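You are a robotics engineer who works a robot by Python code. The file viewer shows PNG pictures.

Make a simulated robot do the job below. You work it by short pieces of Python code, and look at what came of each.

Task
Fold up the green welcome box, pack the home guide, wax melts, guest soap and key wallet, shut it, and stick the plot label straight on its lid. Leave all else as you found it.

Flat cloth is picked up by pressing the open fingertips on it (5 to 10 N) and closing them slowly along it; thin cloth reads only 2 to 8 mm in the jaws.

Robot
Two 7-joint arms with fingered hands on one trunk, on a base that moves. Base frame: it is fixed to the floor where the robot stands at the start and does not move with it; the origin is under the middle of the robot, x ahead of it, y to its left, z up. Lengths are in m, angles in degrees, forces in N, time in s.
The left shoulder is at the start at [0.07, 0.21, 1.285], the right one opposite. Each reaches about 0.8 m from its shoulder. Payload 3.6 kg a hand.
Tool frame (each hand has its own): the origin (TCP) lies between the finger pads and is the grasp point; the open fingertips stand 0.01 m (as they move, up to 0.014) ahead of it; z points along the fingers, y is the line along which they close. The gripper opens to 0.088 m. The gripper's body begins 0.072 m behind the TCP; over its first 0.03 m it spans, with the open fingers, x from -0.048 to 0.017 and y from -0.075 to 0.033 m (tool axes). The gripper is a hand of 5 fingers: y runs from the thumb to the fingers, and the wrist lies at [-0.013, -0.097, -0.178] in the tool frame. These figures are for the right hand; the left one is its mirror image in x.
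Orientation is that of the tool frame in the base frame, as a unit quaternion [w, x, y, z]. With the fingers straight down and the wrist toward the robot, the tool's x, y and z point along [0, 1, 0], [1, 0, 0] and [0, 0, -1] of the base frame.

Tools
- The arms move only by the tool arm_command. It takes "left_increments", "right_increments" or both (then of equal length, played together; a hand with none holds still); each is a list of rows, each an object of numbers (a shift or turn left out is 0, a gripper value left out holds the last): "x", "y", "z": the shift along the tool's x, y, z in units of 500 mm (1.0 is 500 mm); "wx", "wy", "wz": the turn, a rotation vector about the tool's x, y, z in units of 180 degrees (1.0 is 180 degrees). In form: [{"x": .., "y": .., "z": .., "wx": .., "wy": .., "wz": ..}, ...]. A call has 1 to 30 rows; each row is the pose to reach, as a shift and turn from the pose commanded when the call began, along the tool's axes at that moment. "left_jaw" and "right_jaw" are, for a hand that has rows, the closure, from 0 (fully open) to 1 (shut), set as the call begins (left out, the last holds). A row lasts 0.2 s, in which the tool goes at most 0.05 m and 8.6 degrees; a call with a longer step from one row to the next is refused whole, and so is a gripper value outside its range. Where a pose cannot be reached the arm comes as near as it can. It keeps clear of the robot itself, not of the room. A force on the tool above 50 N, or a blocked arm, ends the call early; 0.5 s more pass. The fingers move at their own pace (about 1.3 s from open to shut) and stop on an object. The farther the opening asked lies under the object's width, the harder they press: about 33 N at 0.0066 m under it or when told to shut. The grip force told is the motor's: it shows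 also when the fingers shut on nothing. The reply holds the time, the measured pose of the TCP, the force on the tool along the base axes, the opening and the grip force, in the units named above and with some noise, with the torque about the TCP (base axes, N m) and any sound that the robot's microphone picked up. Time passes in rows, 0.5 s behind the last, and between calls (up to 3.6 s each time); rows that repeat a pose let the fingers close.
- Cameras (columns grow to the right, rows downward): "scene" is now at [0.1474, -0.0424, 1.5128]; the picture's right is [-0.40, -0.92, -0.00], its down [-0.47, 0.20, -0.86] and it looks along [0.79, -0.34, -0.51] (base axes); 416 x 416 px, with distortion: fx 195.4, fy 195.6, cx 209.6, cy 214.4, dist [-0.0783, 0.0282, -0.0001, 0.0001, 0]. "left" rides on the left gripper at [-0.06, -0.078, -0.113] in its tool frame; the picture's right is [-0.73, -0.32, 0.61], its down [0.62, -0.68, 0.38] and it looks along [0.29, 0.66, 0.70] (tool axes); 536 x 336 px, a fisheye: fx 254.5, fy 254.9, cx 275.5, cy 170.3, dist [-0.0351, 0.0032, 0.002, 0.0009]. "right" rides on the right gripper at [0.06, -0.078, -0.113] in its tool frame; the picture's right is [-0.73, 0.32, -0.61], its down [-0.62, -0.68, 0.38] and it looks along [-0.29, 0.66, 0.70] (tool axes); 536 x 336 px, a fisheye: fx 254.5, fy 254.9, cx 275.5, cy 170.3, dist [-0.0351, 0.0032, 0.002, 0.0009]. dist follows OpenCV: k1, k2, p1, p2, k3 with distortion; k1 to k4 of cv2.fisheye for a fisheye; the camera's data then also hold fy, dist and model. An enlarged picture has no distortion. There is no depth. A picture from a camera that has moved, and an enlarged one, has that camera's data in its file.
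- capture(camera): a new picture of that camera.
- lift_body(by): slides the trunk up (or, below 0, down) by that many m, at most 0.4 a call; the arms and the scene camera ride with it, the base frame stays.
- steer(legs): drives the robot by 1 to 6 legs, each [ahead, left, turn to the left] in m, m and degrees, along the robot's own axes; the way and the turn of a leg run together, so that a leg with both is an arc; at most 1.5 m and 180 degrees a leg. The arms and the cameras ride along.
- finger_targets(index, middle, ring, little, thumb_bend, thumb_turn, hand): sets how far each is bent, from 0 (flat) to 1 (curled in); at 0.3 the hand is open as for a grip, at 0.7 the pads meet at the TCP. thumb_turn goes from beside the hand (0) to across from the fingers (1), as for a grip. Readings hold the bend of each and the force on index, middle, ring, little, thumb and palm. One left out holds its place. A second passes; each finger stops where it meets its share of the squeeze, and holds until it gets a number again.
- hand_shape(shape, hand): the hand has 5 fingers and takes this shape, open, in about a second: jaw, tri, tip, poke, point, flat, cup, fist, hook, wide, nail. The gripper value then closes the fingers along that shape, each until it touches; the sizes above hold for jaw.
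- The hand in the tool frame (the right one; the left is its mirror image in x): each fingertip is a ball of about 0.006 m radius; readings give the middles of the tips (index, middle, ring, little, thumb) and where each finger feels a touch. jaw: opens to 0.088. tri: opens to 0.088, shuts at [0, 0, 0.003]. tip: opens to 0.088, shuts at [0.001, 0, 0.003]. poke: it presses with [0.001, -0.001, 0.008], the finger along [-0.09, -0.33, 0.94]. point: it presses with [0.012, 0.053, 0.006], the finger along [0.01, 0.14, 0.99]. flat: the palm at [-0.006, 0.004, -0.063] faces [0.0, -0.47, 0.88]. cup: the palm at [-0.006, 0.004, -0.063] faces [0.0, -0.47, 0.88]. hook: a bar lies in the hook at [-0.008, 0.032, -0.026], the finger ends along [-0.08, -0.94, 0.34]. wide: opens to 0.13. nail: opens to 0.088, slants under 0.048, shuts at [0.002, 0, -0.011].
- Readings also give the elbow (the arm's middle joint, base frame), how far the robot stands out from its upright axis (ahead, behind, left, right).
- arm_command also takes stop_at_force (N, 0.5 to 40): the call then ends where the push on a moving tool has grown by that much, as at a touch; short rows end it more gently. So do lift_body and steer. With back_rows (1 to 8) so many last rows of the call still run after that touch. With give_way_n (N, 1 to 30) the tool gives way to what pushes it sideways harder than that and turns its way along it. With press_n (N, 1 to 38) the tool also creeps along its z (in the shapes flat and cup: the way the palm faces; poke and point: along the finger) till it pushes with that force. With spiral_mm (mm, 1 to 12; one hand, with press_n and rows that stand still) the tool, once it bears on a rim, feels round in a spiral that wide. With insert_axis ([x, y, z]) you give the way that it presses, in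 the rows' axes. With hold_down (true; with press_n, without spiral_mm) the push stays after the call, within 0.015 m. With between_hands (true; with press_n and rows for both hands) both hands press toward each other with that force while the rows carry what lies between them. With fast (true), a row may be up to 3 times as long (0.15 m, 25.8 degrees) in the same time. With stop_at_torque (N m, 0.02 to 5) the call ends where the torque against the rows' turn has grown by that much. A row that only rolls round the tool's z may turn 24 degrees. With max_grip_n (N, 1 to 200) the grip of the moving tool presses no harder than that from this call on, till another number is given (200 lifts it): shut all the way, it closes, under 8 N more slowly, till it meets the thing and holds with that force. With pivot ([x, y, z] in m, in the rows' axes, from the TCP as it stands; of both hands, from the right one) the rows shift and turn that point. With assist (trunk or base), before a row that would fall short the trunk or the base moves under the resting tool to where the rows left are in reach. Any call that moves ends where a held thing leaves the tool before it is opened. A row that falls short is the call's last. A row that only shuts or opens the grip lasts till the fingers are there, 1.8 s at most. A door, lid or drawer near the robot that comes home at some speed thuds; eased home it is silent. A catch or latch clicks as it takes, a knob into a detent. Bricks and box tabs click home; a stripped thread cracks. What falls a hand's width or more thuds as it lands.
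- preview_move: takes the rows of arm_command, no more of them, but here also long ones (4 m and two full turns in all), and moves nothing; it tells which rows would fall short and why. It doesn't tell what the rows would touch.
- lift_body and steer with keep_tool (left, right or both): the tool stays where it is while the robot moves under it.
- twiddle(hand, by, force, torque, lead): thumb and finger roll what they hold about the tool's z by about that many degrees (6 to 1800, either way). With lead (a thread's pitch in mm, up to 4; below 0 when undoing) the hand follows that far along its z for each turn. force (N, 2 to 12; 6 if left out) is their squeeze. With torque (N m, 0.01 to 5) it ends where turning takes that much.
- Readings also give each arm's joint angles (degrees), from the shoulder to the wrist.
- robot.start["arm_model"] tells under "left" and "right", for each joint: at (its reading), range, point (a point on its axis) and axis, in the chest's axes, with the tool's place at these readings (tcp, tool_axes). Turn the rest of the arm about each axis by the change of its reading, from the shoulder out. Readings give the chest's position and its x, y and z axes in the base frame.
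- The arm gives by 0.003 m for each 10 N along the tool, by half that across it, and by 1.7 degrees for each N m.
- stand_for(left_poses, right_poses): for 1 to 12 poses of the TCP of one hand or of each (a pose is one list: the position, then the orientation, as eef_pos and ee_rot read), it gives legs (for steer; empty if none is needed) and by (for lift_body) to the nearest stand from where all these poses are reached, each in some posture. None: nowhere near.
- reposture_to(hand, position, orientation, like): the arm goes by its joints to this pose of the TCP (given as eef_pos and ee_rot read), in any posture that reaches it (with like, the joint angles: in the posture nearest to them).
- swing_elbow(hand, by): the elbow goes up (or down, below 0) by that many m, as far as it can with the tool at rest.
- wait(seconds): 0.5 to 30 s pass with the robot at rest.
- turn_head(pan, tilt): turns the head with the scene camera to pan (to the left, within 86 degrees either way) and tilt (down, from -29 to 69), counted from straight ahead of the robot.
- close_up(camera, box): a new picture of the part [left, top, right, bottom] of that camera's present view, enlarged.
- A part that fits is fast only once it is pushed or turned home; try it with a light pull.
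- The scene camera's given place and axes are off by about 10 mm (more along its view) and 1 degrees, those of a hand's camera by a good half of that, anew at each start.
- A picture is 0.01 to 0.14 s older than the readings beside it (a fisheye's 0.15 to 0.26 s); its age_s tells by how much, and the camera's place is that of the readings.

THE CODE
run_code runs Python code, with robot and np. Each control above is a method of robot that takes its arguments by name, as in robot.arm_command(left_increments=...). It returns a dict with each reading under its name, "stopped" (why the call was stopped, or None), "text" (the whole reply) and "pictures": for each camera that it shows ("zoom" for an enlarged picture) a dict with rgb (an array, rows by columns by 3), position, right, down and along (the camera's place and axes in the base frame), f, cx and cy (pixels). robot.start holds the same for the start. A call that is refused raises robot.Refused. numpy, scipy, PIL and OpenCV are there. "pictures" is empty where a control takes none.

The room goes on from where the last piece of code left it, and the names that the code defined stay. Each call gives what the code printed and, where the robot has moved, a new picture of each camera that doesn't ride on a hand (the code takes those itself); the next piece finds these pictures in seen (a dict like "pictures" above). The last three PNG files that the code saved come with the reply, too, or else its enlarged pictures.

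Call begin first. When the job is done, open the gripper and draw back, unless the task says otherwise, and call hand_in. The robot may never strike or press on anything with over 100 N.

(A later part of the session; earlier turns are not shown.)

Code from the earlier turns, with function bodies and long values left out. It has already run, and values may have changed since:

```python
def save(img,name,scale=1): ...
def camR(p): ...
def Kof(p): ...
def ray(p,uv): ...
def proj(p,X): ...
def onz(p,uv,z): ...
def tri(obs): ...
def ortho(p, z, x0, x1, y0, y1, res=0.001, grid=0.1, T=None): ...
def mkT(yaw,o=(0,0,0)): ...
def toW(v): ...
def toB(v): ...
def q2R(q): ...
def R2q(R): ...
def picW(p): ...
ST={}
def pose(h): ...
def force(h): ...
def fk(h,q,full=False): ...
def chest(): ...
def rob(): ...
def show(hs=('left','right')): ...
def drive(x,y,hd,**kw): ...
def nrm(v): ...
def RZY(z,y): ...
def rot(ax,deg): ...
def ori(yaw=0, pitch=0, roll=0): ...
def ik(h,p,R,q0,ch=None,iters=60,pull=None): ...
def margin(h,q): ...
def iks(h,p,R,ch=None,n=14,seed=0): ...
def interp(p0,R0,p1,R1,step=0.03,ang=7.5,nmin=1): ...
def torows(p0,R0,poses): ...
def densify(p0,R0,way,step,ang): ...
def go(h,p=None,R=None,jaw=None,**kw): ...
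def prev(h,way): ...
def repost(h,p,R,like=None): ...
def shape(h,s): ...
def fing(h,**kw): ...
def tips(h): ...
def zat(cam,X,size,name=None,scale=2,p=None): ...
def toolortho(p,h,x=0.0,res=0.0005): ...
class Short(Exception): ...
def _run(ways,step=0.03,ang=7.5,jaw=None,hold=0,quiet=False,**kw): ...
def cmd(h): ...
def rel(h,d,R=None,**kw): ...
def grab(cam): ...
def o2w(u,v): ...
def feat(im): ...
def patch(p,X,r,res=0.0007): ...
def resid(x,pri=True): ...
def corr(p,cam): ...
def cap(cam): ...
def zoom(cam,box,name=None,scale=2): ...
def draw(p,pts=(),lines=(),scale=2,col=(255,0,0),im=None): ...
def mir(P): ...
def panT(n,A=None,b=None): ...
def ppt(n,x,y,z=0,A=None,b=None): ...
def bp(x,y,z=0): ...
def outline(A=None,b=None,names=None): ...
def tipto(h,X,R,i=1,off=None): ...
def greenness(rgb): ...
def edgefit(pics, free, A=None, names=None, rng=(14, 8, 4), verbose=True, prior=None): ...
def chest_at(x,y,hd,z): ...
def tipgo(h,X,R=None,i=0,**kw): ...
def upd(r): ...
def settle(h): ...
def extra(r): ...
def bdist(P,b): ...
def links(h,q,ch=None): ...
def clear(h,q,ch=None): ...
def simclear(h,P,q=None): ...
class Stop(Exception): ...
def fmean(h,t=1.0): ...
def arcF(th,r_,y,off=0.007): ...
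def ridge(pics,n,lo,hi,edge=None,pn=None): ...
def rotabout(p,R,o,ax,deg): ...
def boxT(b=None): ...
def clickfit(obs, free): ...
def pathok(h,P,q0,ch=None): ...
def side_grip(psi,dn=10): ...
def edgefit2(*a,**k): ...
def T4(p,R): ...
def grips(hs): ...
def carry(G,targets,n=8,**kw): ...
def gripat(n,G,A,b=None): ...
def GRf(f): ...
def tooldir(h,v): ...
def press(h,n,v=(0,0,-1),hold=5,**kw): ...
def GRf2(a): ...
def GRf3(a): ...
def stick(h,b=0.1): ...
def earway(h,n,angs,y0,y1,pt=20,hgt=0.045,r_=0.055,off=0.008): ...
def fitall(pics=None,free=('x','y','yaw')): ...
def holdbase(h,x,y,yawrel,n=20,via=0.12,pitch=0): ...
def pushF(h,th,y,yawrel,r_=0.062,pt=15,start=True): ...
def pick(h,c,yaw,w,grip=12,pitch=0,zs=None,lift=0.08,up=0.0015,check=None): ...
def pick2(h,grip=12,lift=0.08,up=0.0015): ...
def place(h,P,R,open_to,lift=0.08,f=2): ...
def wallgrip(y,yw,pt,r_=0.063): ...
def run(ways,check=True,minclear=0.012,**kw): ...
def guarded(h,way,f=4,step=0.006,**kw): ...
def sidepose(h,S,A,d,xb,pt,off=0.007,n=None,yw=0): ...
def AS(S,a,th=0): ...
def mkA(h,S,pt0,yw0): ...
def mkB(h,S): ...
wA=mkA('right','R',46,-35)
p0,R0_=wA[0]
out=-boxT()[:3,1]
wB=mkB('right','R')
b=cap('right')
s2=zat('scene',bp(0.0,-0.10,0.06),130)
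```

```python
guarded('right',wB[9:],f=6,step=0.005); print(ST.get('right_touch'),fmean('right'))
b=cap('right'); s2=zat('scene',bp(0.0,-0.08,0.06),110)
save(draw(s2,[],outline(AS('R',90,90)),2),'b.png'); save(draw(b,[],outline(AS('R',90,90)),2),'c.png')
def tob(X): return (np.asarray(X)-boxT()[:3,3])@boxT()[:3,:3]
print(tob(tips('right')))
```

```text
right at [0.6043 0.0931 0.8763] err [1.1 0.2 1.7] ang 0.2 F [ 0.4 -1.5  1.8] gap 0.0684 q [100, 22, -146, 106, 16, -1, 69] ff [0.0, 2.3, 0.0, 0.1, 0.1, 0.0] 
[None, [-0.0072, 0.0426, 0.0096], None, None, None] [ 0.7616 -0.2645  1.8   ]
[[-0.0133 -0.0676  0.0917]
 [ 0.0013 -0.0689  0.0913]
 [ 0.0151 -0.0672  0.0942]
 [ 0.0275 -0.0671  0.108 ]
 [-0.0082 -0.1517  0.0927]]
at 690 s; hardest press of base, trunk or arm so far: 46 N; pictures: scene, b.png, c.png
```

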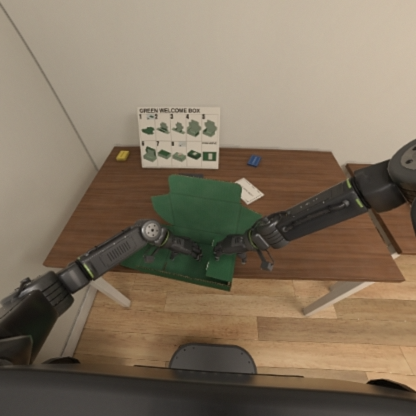

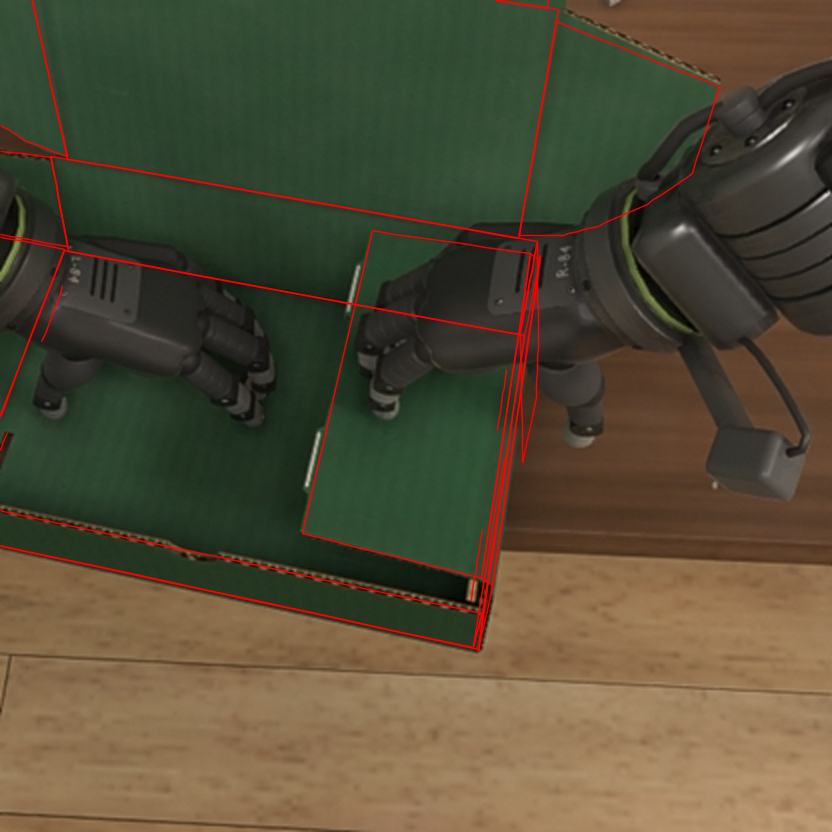

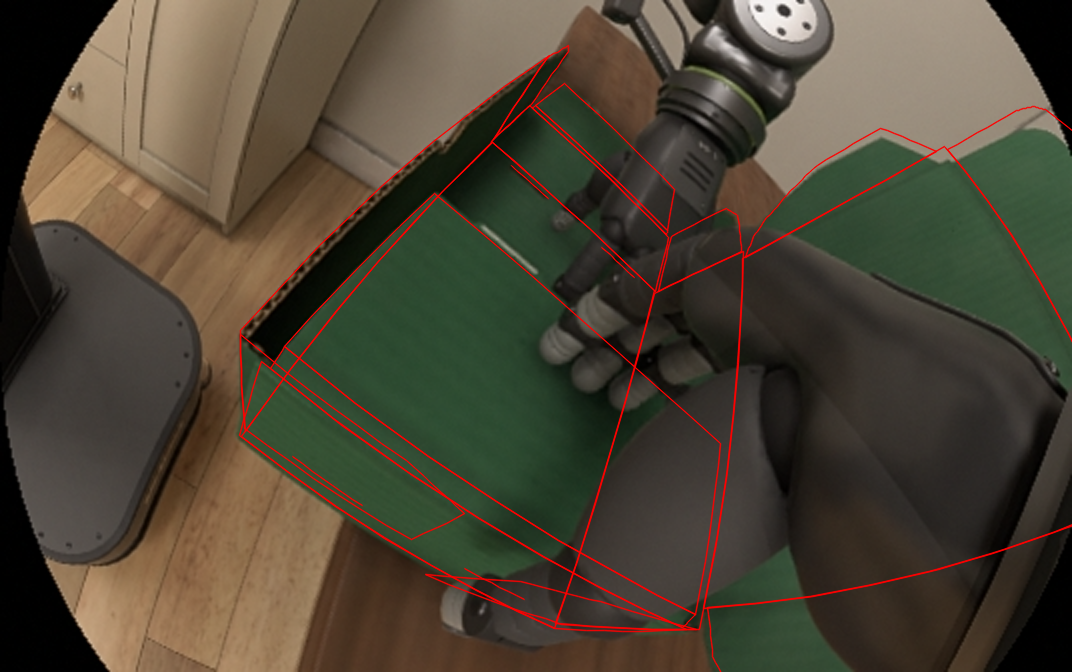

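```python
def bd(v): return boxT()[:3,:3]@np.array(v,float)
def rep(h):
    t=tob(tips(h)); print('  mid',t[1].round(4),'thumb',t[4].round(4),'ff',ST[h+'_finger forces'],'gap',ST[h+'_finger_gap'],'F',(force(h)@boxT()[:3,:3]).round(1))
def step(h,d,f=8,**kw):
    guarded(h,[(cmd(h)[0]+bd(d),None)],f=f,step=0.004,quiet=True,**kw); rep(h)
def jawto(h,gap,n=12):
    rel(h,[0,0,0],jaw=float(np.clip(1-(gap+0.001)/0.088,0,1)),max_grip_n=n,hold=2,quiet=True); rep(h)
step('right',[0,0.001,-0.025])
jawto('right',0.056)
step('right',[0,0.006,-0.004])
step('right',[0,0.0,-0.018])
b=cap('right'); s2=zat('scene',bp(0.0,-0.08,0.06),110)
save(draw(s2,[],outline(AS('R',90,130)),2),'b.png'); save(draw(b,[],outline(AS('R',90,130)),2),'c.png')
```

```text
mid [ 0.0007 -0.0662  0.0656] thumb [-0.0084 -0.1503  0.0669] ff [0.0, 1.5, 0.0, 0.1, 0.0, 0.0] gap 0.0684 F [0.4 0.7 1.3]
  mid [ 0.0002 -0.0722  0.064 ] thumb [-0.0084 -0.1427  0.0651] ff [0.1, 1.5, 0.1, 0.0, 0.0, 0.0] gap 0.0585 F [0.7 1.3 1.5]
  mid [ 0.0002 -0.0696  0.0618] thumb [-0.0078 -0.1389  0.0613] ff [0.0, 1.4, 0.0, 0.1, 0.0, 0.1] gap 0.0576 F [ 0.9 -0.5  1.5]
  mid [-0.0002 -0.0672  0.0429] thumb [-0.0088 -0.1367  0.0428] ff [0.5, 1.0, 0.0, 0.0, 0.0, 0.0] gap 0.0581 F [0.4 0.2 1.4]
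at 701 s; hardest press of base, trunk or arm so far: 46 N; pictures: scene, b.png, c.png
```

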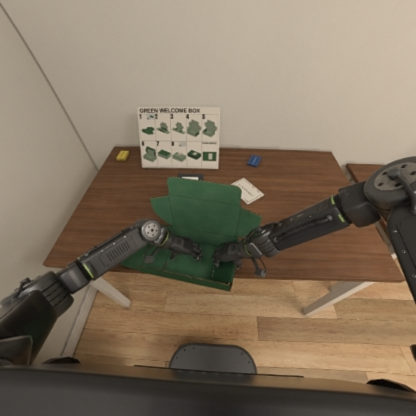

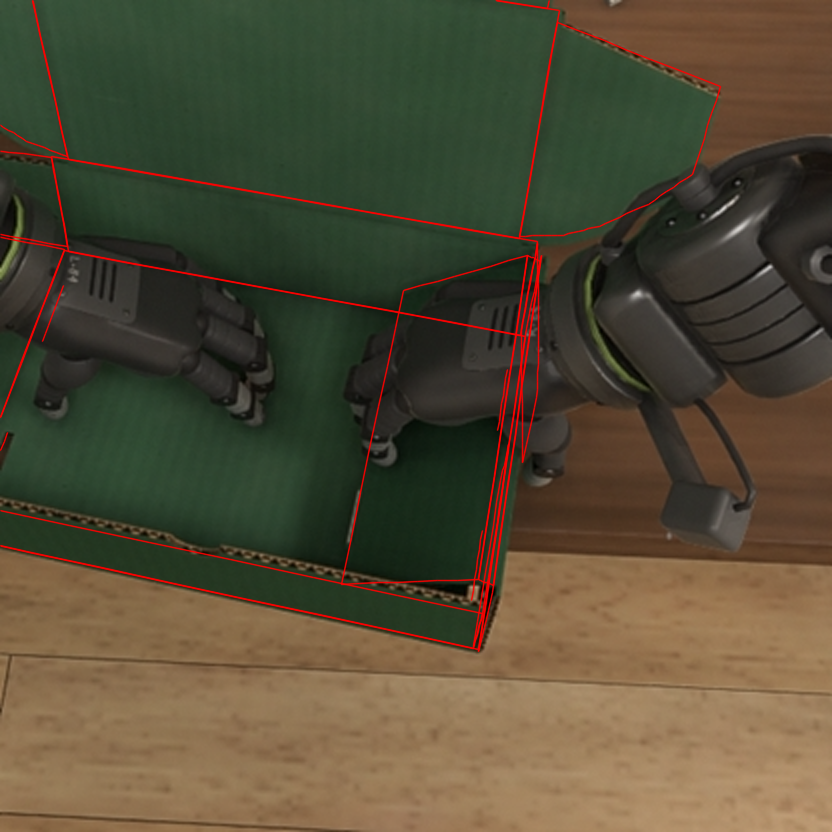

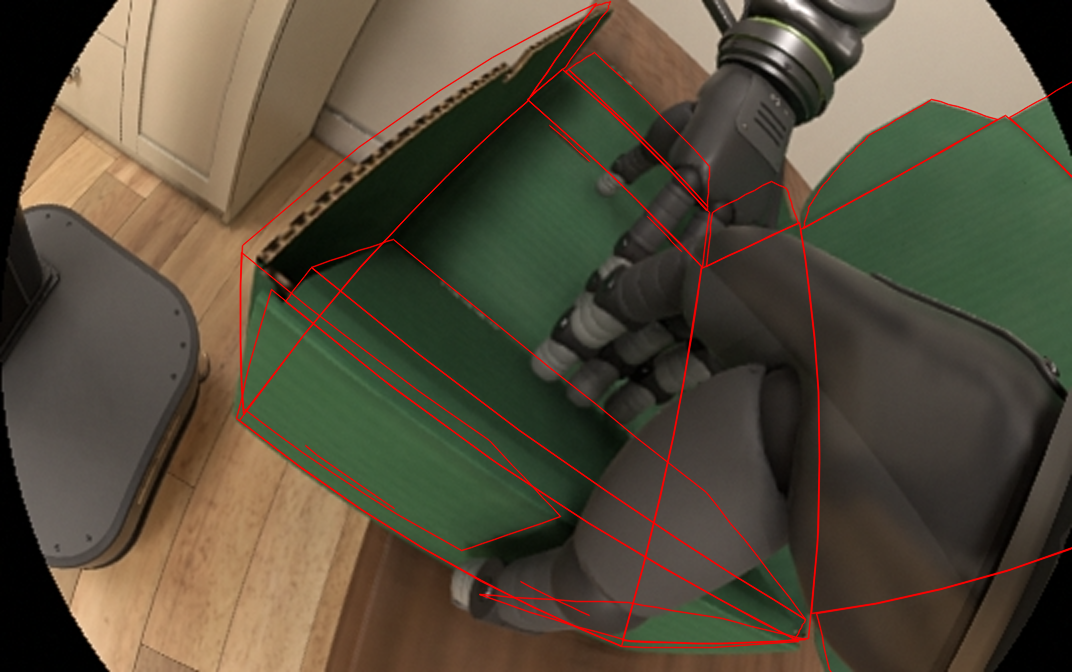

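```python
def thumbto(h,y,dz=0,f=8):
    t=tob(tips(h))[4]; step(h,[0,y-t[1],dz],f=f)
jawto('right',0.046)
thumbto('right',-0.139,-0.003)
jawto('right',0.034)
thumbto('right',-0.139,-0.003)
jawto('right',0.022)
b=cap('right'); s2=zat('scene',bp(0.0,-0.08,0.06),110)
save(draw(s2,[],outline(AS('R',90,160),names=['R','Ri','base']),2),'b.png'); save(draw(b,[],outline(AS('R',90,160),names=['R','Ri','base']),2),'c.png')
```

```text
mid [ 0.0006 -0.0766  0.0432] thumb [-0.0092 -0.1323  0.0436] ff [1.0, 0.2, 0.4, 0.0, 3.5, 0.0] gap 0.0424 F [ 0.1 -2.   0.4]
  > ['stopped in row 2 (right hand): the held thing left the tool; the commanded pose is now the measured one']
Traceback (most recent call last):
  File "code84", line 3, in thumbto
    t=tob(tips(h))[4]; step(h,[0,y-t[1],dz],f=f)
                       ~~~~^^^^^^^^^^^^^^^^^^^^^
  File "code83", line 6, in step
    guarded(h,[(cmd(h)[0]+bd(d),None)],f=f,step=0.004,quiet=True,**kw); rep(h)
    ~~~~~~~^^^^^^^^^^^^^^^^^^^^^^^^^^^^^^^^^^^^^^^^^^^^^^^^^^^^^^^^^^^
  File "code76", line 3, in guarded
    r=run({h:way},step=step,stop_at_force=f,**kw)
  File "code66", line 13, in run
    if 'leant' in r['text'] or (r['stopped'] and not ('stop_at_force' in kw and 'as much as was asked' in r['text'])): raise Stop(r['stopped'])
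                                                                                                                       ^^^^^^^^^^^^^^^^^^^^^^^^
Stop: stopped in row 2 (right hand): the held thing left the tool; the commanded pose is now the measured one
at 706 s; hardest press of base, trunk or arm so far: 46 N; pictures: scene
```

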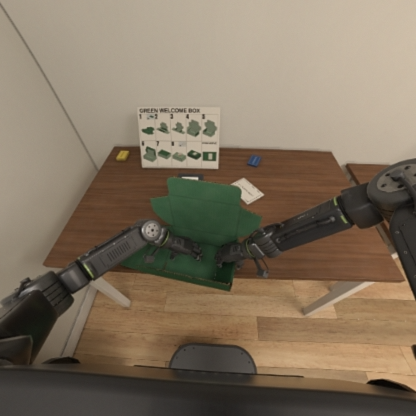

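```python
rep('right')
b=cap('right'); s2=zat('scene',bp(0.0,-0.08,0.06),110)
save(draw(s2,[],outline(AS('R',90,140),names=['R','Ri','base']),2),'b.png'); save(draw(b,[],outline(AS('R',90,140),names=['R','Ri','base']),2),'c.png')
```

```text
mid [-0.0014 -0.0794  0.0399] thumb [-0.0094 -0.1386  0.0409] ff [0.5, 1.1, 0.1, 0.0, 0.1, 0.0] gap 0.0469 F [0.1 0.2 1.1]
at 708 s; hardest press of base, trunk or arm so far: 46 N; pictures: b.png, c.png
```

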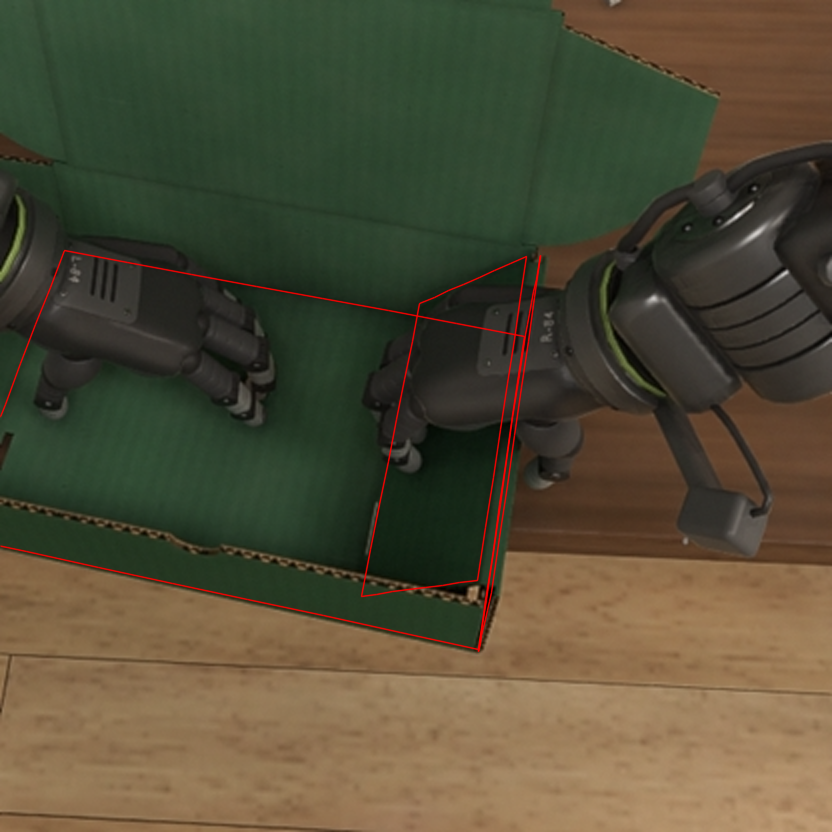

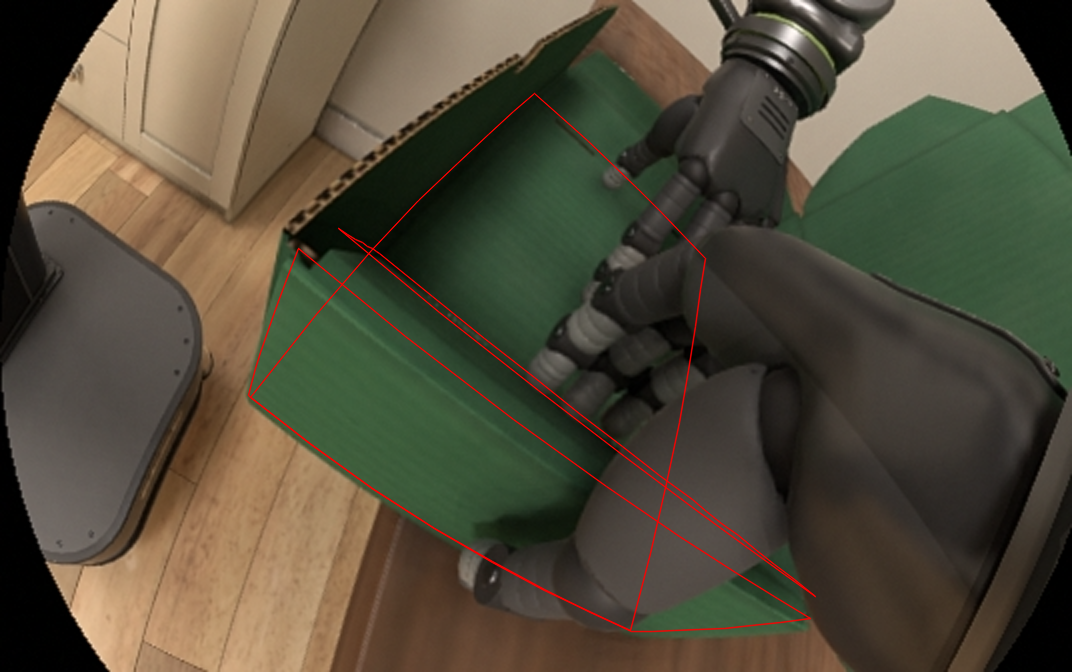

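```python
def step(h,d,f=8,**kw):
    tgt=cmd(h)[0]+bd(d)
    for i in range(3):
        try: guarded(h,[(tgt,None)],f=f,step=0.004,quiet=True,**kw); break
        except Stop as e:
            if 'held thing' not in str(e): rep(h); raise
    rep(h)
jawto('right',0.037)
thumbto('right',-0.138,-0.002)
jawto('right',0.028)
thumbto('right',-0.137,-0.002)
jawto('right',0.020)
b=cap('right'); s2=zat('scene',bp(0.0,-0.08,0.06),110)
save(draw(s2,[],outline(AS('R',90,160),names=['R','Ri','base']),2),'b.png'); save(draw(b,[],outline(AS('R',90,160),names=['R','Ri','base']),2),'c.png')
```

```text
mid [-0.0002 -0.0866  0.0412] thumb [-0.0096 -0.1325  0.0419] ff [0.9, 0.7, 0.0, 0.1, 1.9, 0.0] gap 0.0327 F [ 0.5 -0.   0.5]
  > ['stopped in row 2 (right hand): the held thing left the tool; the commanded pose is now the measured one']
  mid [-0.0007 -0.0879  0.0379] thumb [-0.0092 -0.1386  0.0384] ff [0.8, 1.3, 0.0, 0.1, 0.0, 0.1] gap 0.0384 F [-0.8  2.1  1.4]
  mid [ 0.0002 -0.0941  0.037 ] thumb [-0.0094 -0.1328  0.0377] ff [1.2, 0.8, 0.1, 0.0, 2.3, 0.0] gap 0.0268 F [-0.1  0.3 -0.5]
  > ['stopped in row 2 (right hand): the held thing left the tool; the commanded pose is now the measured one']
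  mid [-0.0008 -0.0987  0.0351] thumb [-0.0103 -0.14    0.0365] ff [1.4, 0.9, 0.0, 0.0, 0.0, 0.0] gap 0.0284 F [-0.8  2.8  1.2]
  mid [ 0.0022 -0.1     0.0362] thumb [-0.0093 -0.1316  0.0373] ff [5.5, 2.2, 1.2, 0.4, 5.3, 0.1] gap 0.0217 F [-0.2  3.3  1. ]
at 722 s; hardest press of base, trunk or arm so far: 46 N; pictures: scene, b.png, c.png
```

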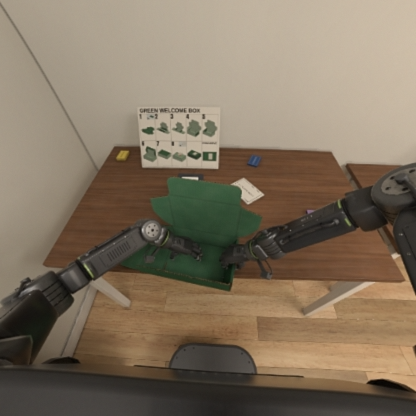

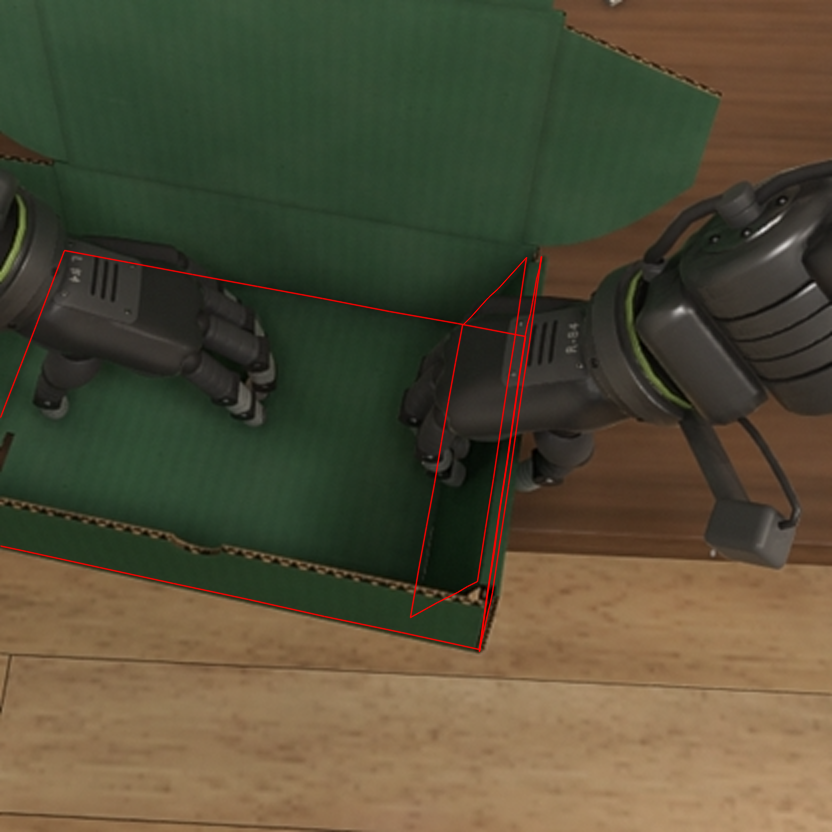

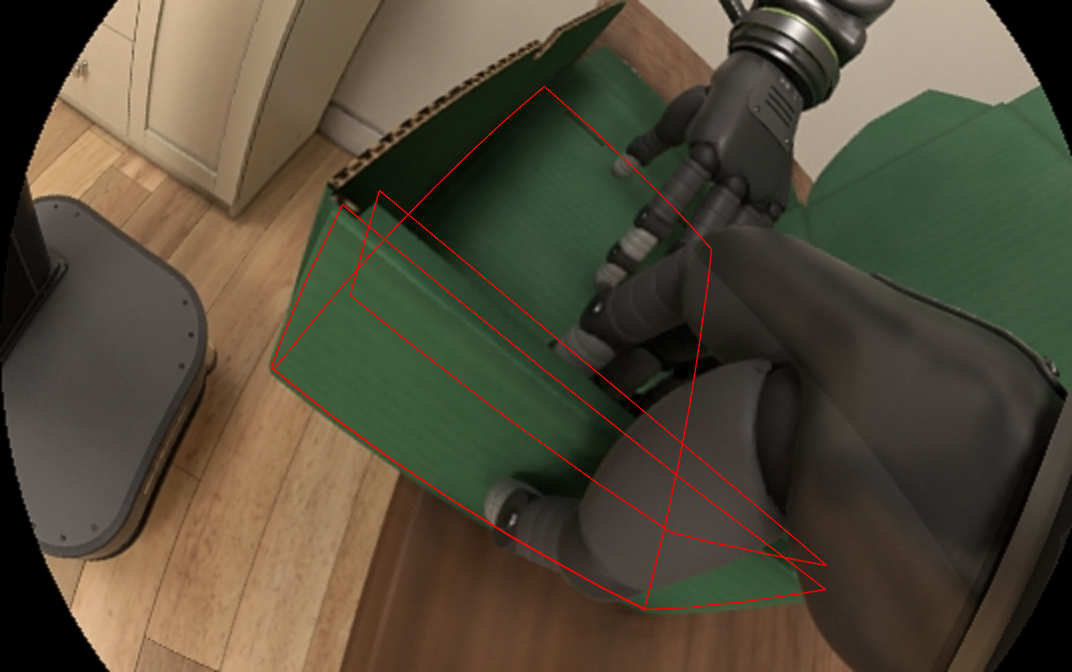

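```python
t=tob(pose('right')[0]); print(t)
r=_run({'right':[(cmd('right')[0]+bd([0,-0.122-t[1],0]),None)]},step=0.002,jaw={'right':1},max_grip_n=20,hold=5); rep('right')
b=cap('right'); s2=zat('scene',bp(0.0,-0.08,0.06),110)
save(draw(s2,[],outline(AS('R',90,180),names=['R','Ri','base']),2),'b.png')
```

```text
[-0.0082 -0.1185  0.0387]
right at [0.6015 0.0836 0.8228] err [0.5 3.  1.5] ang 0.4 F [ 2.  10.1  0.2] gap 0.0191 q [89, 24, -143, 99, 13, -1, 65] ff [12.2, 6.2, 3.1, 2.2, 13.2, 0.1] 
  mid [-0.0016 -0.1018  0.0386] thumb [-0.0115 -0.1298  0.0402] ff [12.2, 6.2, 3.1, 2.2, 13.2, 0.1] gap 0.0191 F [ 0.4 10.3  0.2]
at 726 s; hardest press of base, trunk or arm so far: 46 N; pictures: scene, b.png
```

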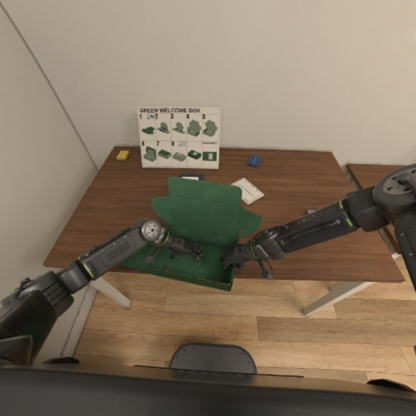

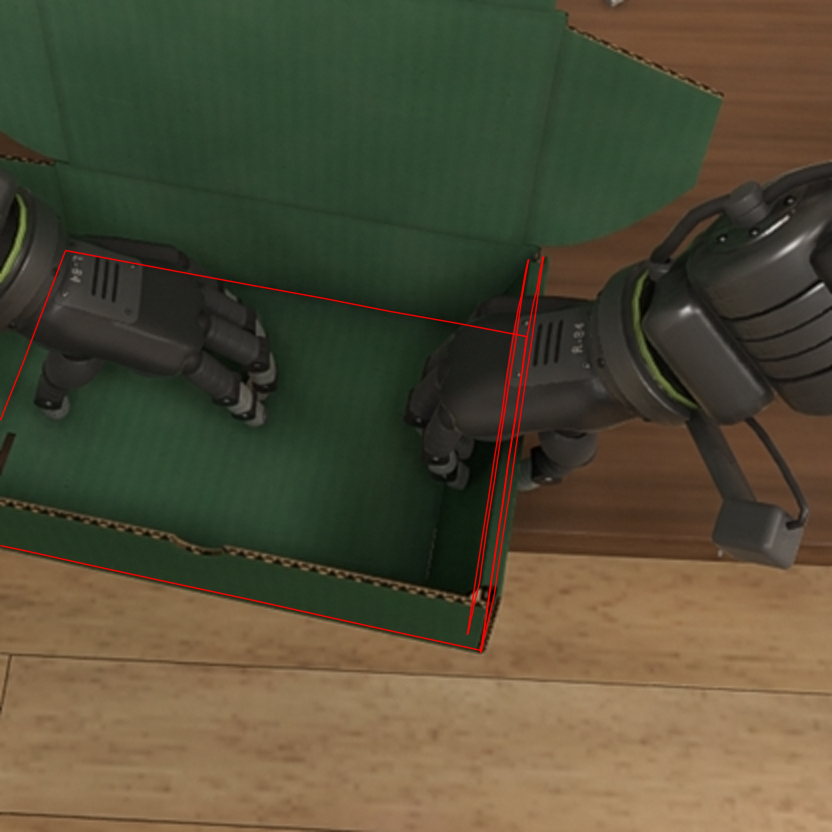

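```python
r=_run({'right':[(pose('right')[0],None)]},step=0.002,jaw={'right':1},max_grip_n=8,hold=3); rep('right')
a=zat('left',bp(0,-0.10,0.03),170); save(draw(a,[],outline(AS('R',88,165),names=['base','Ri'])+outline()[-4:],1.8),'a.png')
b=zat('right',bp(-0.075,-0.122,0.075),70); save(draw(b,[],[],1.8),'b.png')
s2=zat('scene',bp(-0.04,-0.11,0.04),50); save(draw(s2,[],[],2),'c.png')
```

```text
right at [0.6017 0.0846 0.8222] err [ 0.2  1.  -0.6] ang 0.2 F [1.  5.4 0. ] gap 0.0201 q [90, 23, -144, 99, 13, -1, 65] ff [5.0, 2.2, 1.1, 0.9, 5.0, 0.0] 
  mid [-0.0009 -0.1013  0.0382] thumb [-0.0111 -0.1312  0.0391] ff [5.0, 2.2, 1.1, 0.9, 5.0, 0.0] gap 0.0201 F [0.1 5.5 0. ]
at 731 s; hardest press of base, trunk or arm so far: 46 N; pictures: scene, a.png, b.png, c.png
```

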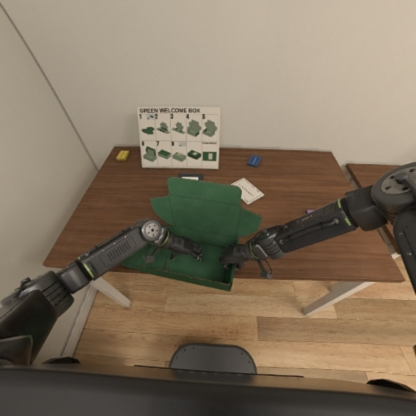

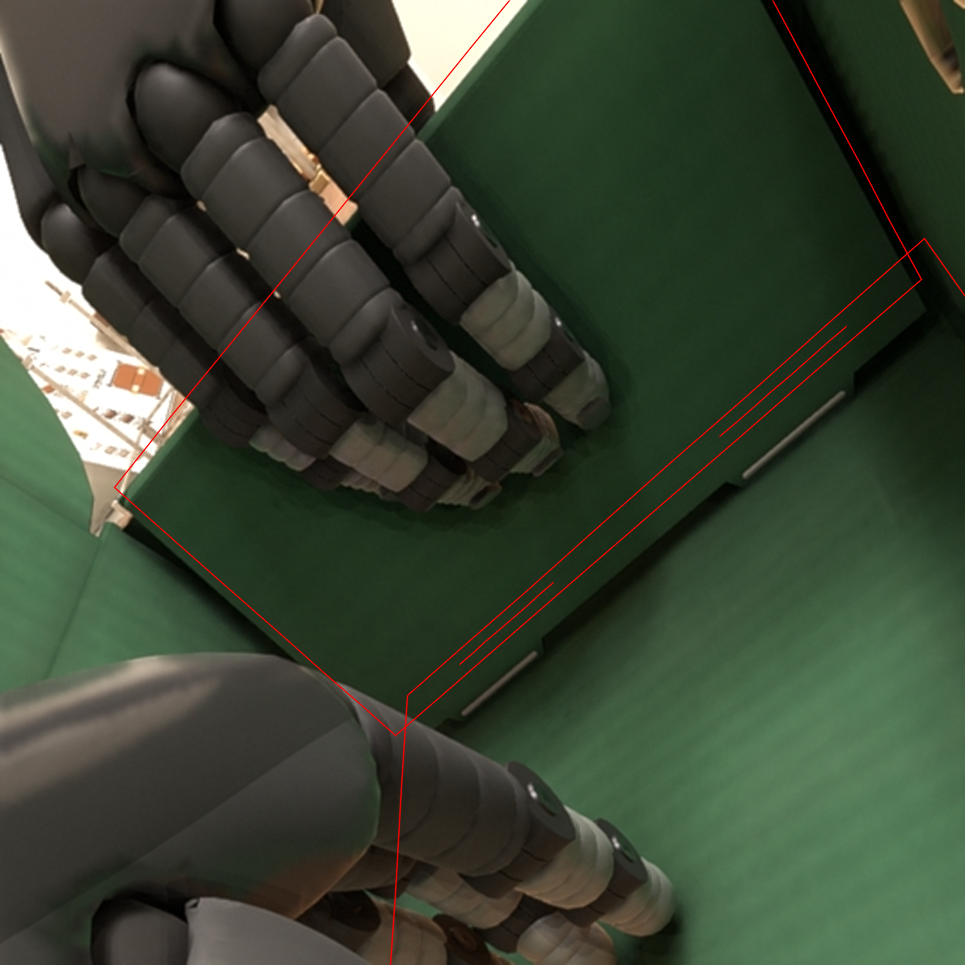

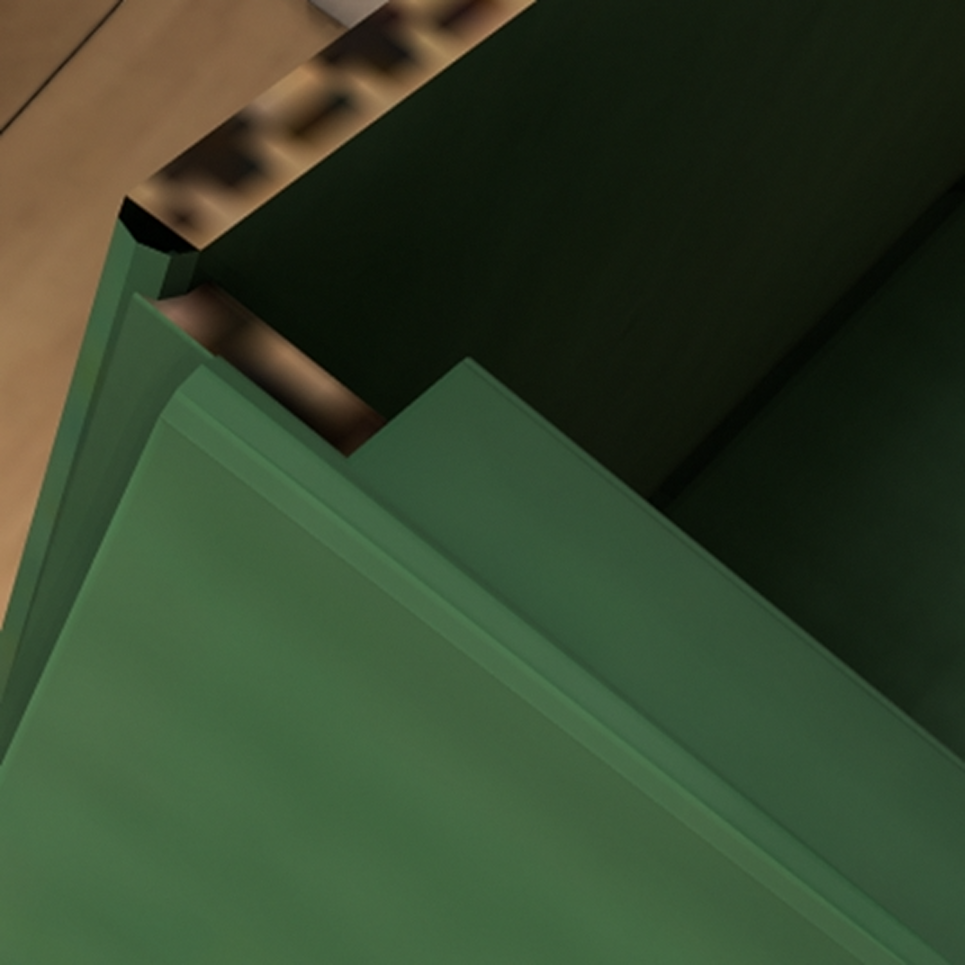

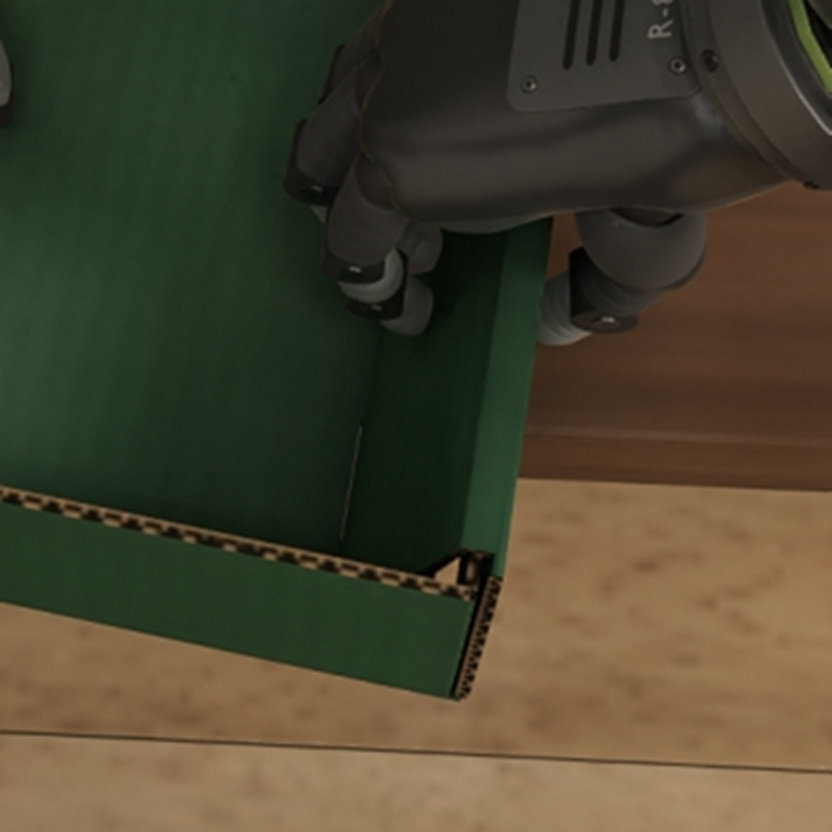

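```python
jawto('right',0.03,n=20)
t=tob(pose('right')[0]); print(t)
step('right',[0,-0.1155-t[1],0.027-t[2]],f=6); print(ST.get('right_touch'))
r=_run({'right':[(cmd('right')[0],None)]},step=0.002,jaw={'right':1},max_grip_n=22,hold=4); rep('right')
p0,R0_=pose('right'); piv=tips('right')[4]; ax=boxT()[:3,0]
for a in (4,8,12):
    p,R=rotabout(p0,R0_,piv,ax,a)
    r=_run({'right':[(p+bd([0,-0.00015*a,0]),R)]},step=0.002,ang=2,hold=1); rep('right')
a=zat('left',bp(0,-0.10,0.03),170); save(draw(a,[],outline(AS('R',90,180),names=['base','Ri'])+outline()[-4:],1.8),'a.png')
```

```text
mid [-0.0005 -0.0948  0.0377] thumb [-0.0111 -0.1372  0.0395] ff [0.5, 0.5, 0.2, 0.0, 0.0, 0.1] gap 0.031 F [ 0.6 -0.1 -0.8]
[-0.0098 -0.1175  0.0409]
  mid [-0.0004 -0.0941  0.0231] thumb [-0.0107 -0.1361  0.0252] ff [0.6, 0.2, 0.1, 0.1, 0.0, 0.1] gap 0.0309 F [-0.3 -0.2  0.7]
[[0.0046, 0.0162, 0.004], None, None, None, None]
right at [0.6028 0.0834 0.8071] err [ 0.5 -2.7 -0.9] ang 0.2 F [ 0.1 -2.8 -0.5] gap 0.0204 q [87, 23, -143, 97, 13, -1, 64] ff [8.1, 3.7, 2.3, 0.7, 18.4, 0.0] 
  mid [ 0.0007 -0.1015  0.0229] thumb [-0.0087 -0.1304  0.0231] ff [8.1, 3.7, 2.3, 0.7, 18.4, 0.0] gap 0.0204 F [ 0.6 -2.8 -0.5]
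right at [0.6026 0.0819 0.8077] err [-0.1 -0.8 -0.2] ang 0.4 F [-0.5 -2.7 -1.1] gap 0.0162 q [83, 28, -138, 96, 10, 1, 61] ff [6.8, 3.1, 2.2, 1.4, 17.2, 0.0] 
  mid [ 0.0006 -0.1054  0.0241] thumb [-0.0095 -0.1298  0.0243] ff [6.8, 3.1, 2.2, 1.4, 17.2, 0.0] gap 0.0162 F [-0.1 -2.8 -1.1]
right at [0.6025 0.0788 0.8066] err [-0.  -3.  -2.1] ang 0.4 F [-1.7 -3.1 -3.1] gap 0.0156 q [80, 32, -134, 96, 8, 4, 59] ff [5.4, 1.9, 2.4, 2.6, 16.7, 0.0] 
  mid [ 0.0015 -0.1092  0.0246] thumb [-0.0078 -0.1312  0.0232] ff [5.4, 1.9, 2.4, 2.6, 16.7, 0.0] gap 0.0156 F [-1.2 -3.3 -3.1]
right at [0.6012 0.0792 0.8088] err [-1.2 -1.7 -0.6] ang 0.5 F [-0.5 -2.6 -4.3] gap 0.0126 q [76, 35, -129, 95, 6, 7, 56] ff [5.6, 2.1, 1.9, 4.6, 17.4, 0.1] 
  mid [ 0.     -0.1111  0.0273] thumb [-0.0092 -0.1309  0.0248] ff [5.6, 2.1, 1.9, 4.6, 17.4, 0.1] gap 0.0126 F [-0.1 -2.6 -4.3]
at 745 s; hardest press of base, trunk or arm so far: 46 N; pictures: scene, a.png
```

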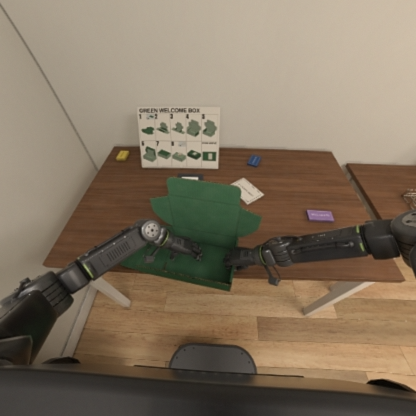

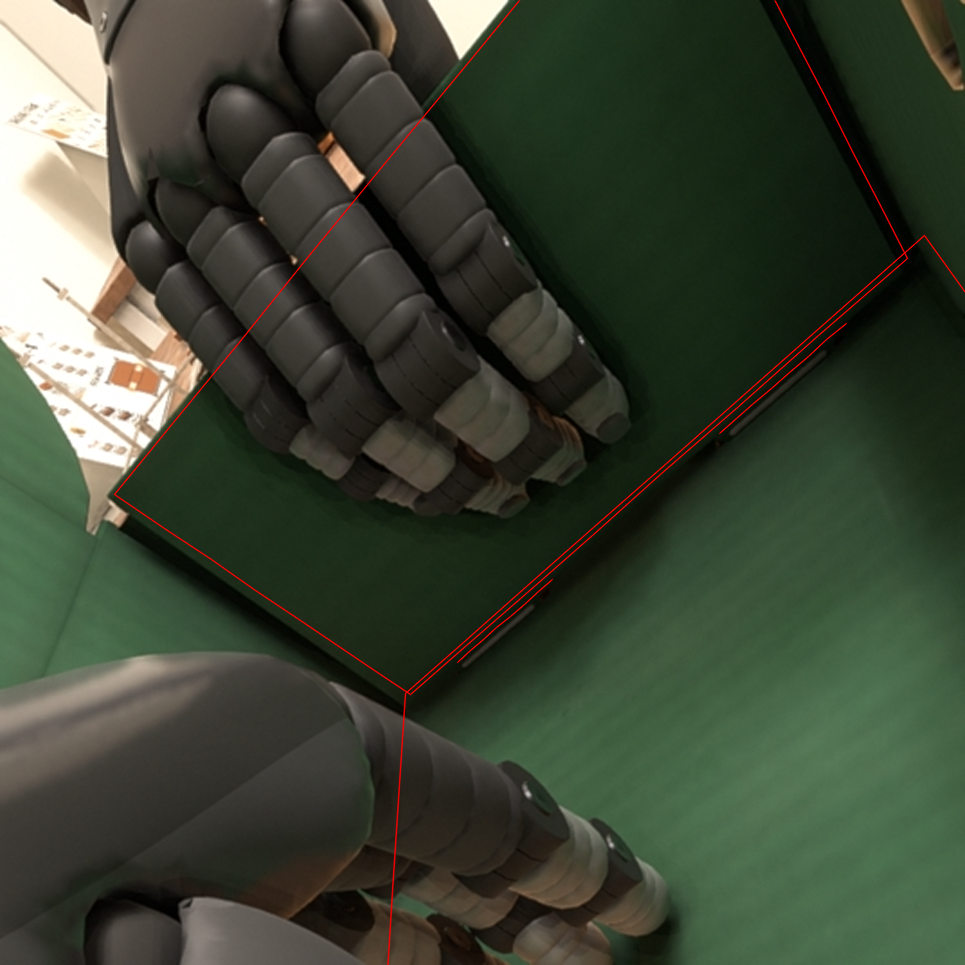

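```python
r=_run({'right':[(cmd('right')[0]+bd([0,-0.001,0]),None)]},step=0.002,jaw={'right':1},max_grip_n=32,hold=4); rep('right')
a=zat('left',bp(-0.043,-0.118,0.003),60); save(draw(a,[],outline()[-4:],1.5),'a.png')
p0,R0_=pose('right'); piv=tips('right')[4]
for a in (-3,-6):
    p,R=rotabout(p0,R0_,piv,ax,a)
    r=_run({'right':[(p,R)]},step=0.002,ang=2,hold=1); rep('right')
a=zat('left',bp(-0.043,-0.118,0.003),60); save(draw(a,[],outline()[-4:],1.5),'b.png')
```

```text
right at [0.6014 0.0793 0.8087] err [-0.8 -0.6 -0.7] ang 0.6 F [-1.3  0.4 -2.3] gap 0.0071 q [76, 35, -130, 95, 6, 7, 56] ff [10.4, 5.8, 3.4, 7.2, 27.2, 0.0] 
  mid [ 0.0006 -0.1124  0.0276] thumb [-0.0086 -0.1292  0.0239] ff [10.4, 5.8, 3.4, 7.2, 27.2, 0.0] gap 0.0071 F [-1.4  0.2 -2.3]
right at [0.6015 0.0783 0.8093] err [ 0.  -1.2  0.9] ang 0.3 F [ 1.8 -0.7  0. ] gap 0.0069 q [79, 33, -133, 96, 8, 5, 58] ff [11.2, 6.7, 4.0, 2.9, 25.1, 0.1] 
  mid [ 0.0008 -0.1133  0.0277] thumb [-0.0101 -0.1295  0.0246] ff [11.2, 6.7, 4.0, 2.9, 25.1, 0.1] gap 0.0069 F [ 1.9 -0.4  0. ]
right at [0.6011 0.0782 0.8094] err [-0.3 -1.3  1.3] ang 0.4 F [2.2 1.5 0.9] gap 0.0069 q [82, 30, -137, 96, 9, 3, 60] ff [12.0, 7.3, 4.1, 2.3, 24.2, 0.1] 
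  mid [-0.0005 -0.1145  0.0278] thumb [-0.0099 -0.13    0.0248] ff [12.0, 7.3, 4.1, 2.3, 24.2, 0.1] gap 0.0069 F [1.9 1.8 0.9]
at 751 s; hardest press of base, trunk or arm so far: 46 N; pictures: scene, a.png, b.png
```

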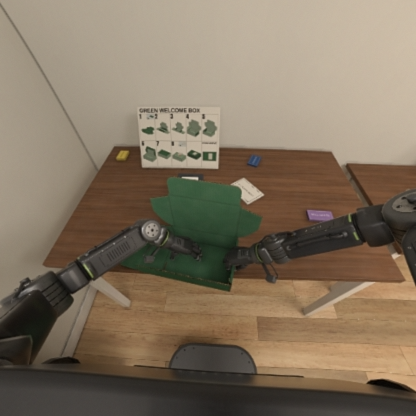

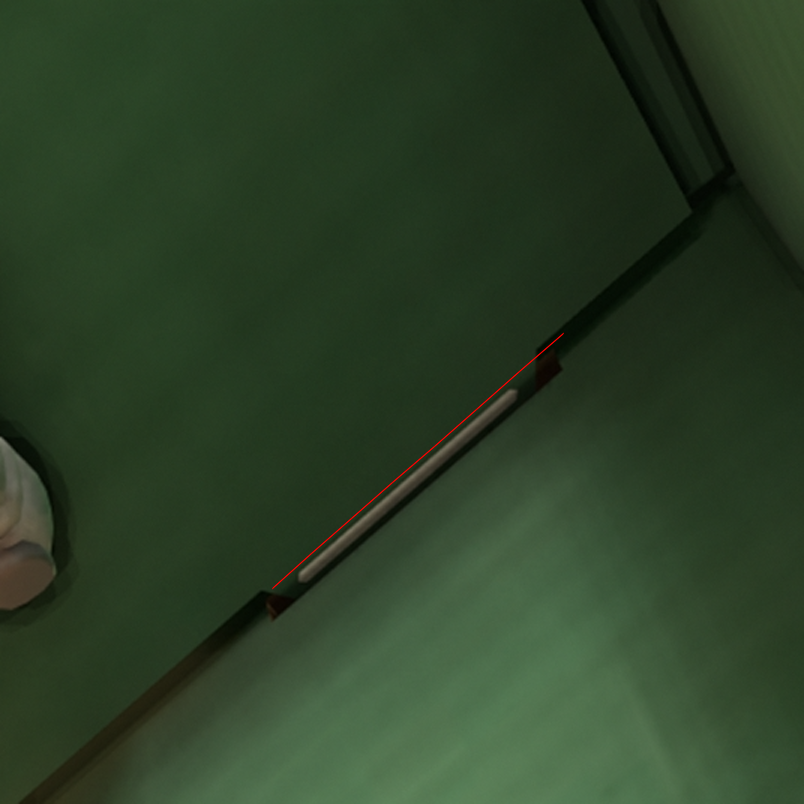

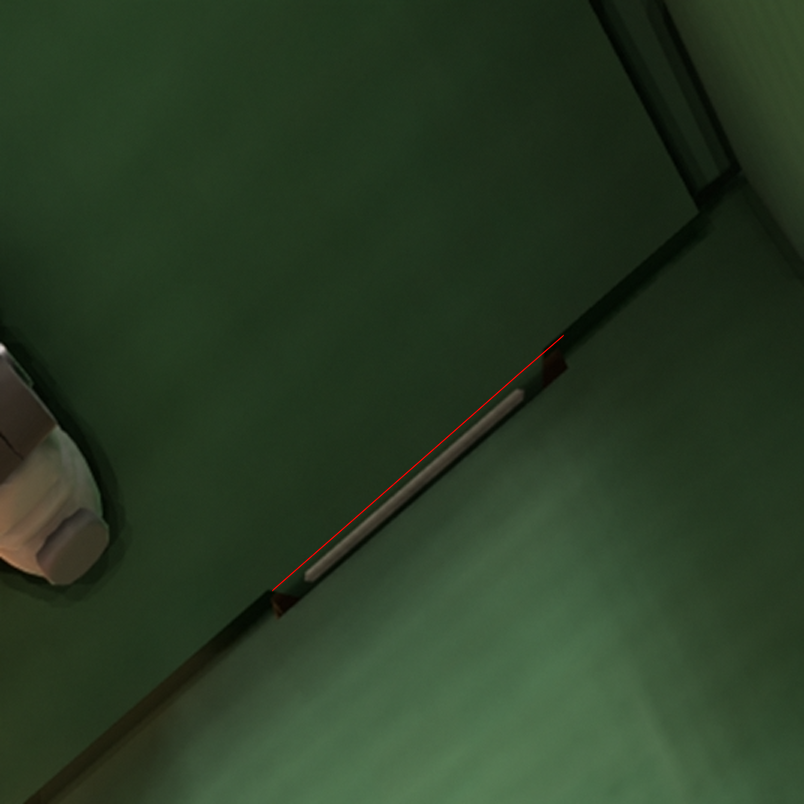

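```python
for a in (-9,-12,-16):
    p,R=rotabout(p0,R0_,piv,ax,a)
    r=_run({'right':[(p,R)]},step=0.002,ang=2,hold=1); rep('right')
print(r['text'][-400:])
a=zat('left',bp(-0.043,-0.118,0.003),60); save(draw(a,[],outline()[-4:],1.5),'b.png')
```

```text
right at [0.6009 0.0768 0.8093] err [-0.5 -3.   1.6] ang 0.3 F [-1.4  2.7  0.2] gap 0.0072 q [85, 27, -140, 97, 11, 1, 62] ff [11.2, 8.7, 4.3, 2.4, 24.1, 0.0] 
  mid [-0.0016 -0.1158  0.0271] thumb [-0.0098 -0.1316  0.025 ] ff [11.2, 8.7, 4.3, 2.4, 24.1, 0.0] gap 0.0072 F [-1.9  2.4  0.2]
right at [0.6014 0.0769 0.809 ] err [-0.  -2.9  1.6] ang 0.3 F [0.1 2.9 2. ] gap 0.0076 q [88, 23, -143, 97, 12, 0, 64] ff [11.8, 8.8, 4.6, 2.6, 24.9, 0.0] 
  mid [-0.0011 -0.1156  0.0263] thumb [-0.0093 -0.1315  0.025 ] ff [11.8, 8.8, 4.6, 2.6, 24.9, 0.0] gap 0.0076 F [-0.3  2.9  2. ]
right at [0.6022 0.0809 0.8097] err [0.7 1.  2.7] ang 0.4 F [0.5 0.6 1.8] gap 0.0076 q [91, 18, -147, 97, 16, -2, 66] ff [11.8, 8.1, 4.2, 1.5, 25.8, 0.1] 
  mid [-0.0013 -0.1121  0.0268] thumb [-0.0088 -0.1288  0.027 ] ff [11.8, 8.1, 4.2, 1.5, 25.8, 0.1] gap 0.0076 F [0.4 0.7 1.8]
llow a turn about the tool's z of: [80.0, 0.0]
trunk travel left (down, up): [-0.796, 0.144]
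robot x, y, heading: [0.2309, -0.0219, -41.6]
stands out: [0.506, 0.267, 0.45, 0.363]
chest position: [0.2344, -0.022, 1.2599]
chest axes: [[0.7484, -0.6633, -0.0002], [0.6633, 0.7484, -0.0002], [0.0003, 0.0, 1.0]]
head pan, tilt: [3.1, 52.0]
hardest press of base, trunk or arm so far: 46 N
stops so far: 1
at 757 s; hardest press of base, trunk or arm so far: 46 N; pictures: scene, b.png
```

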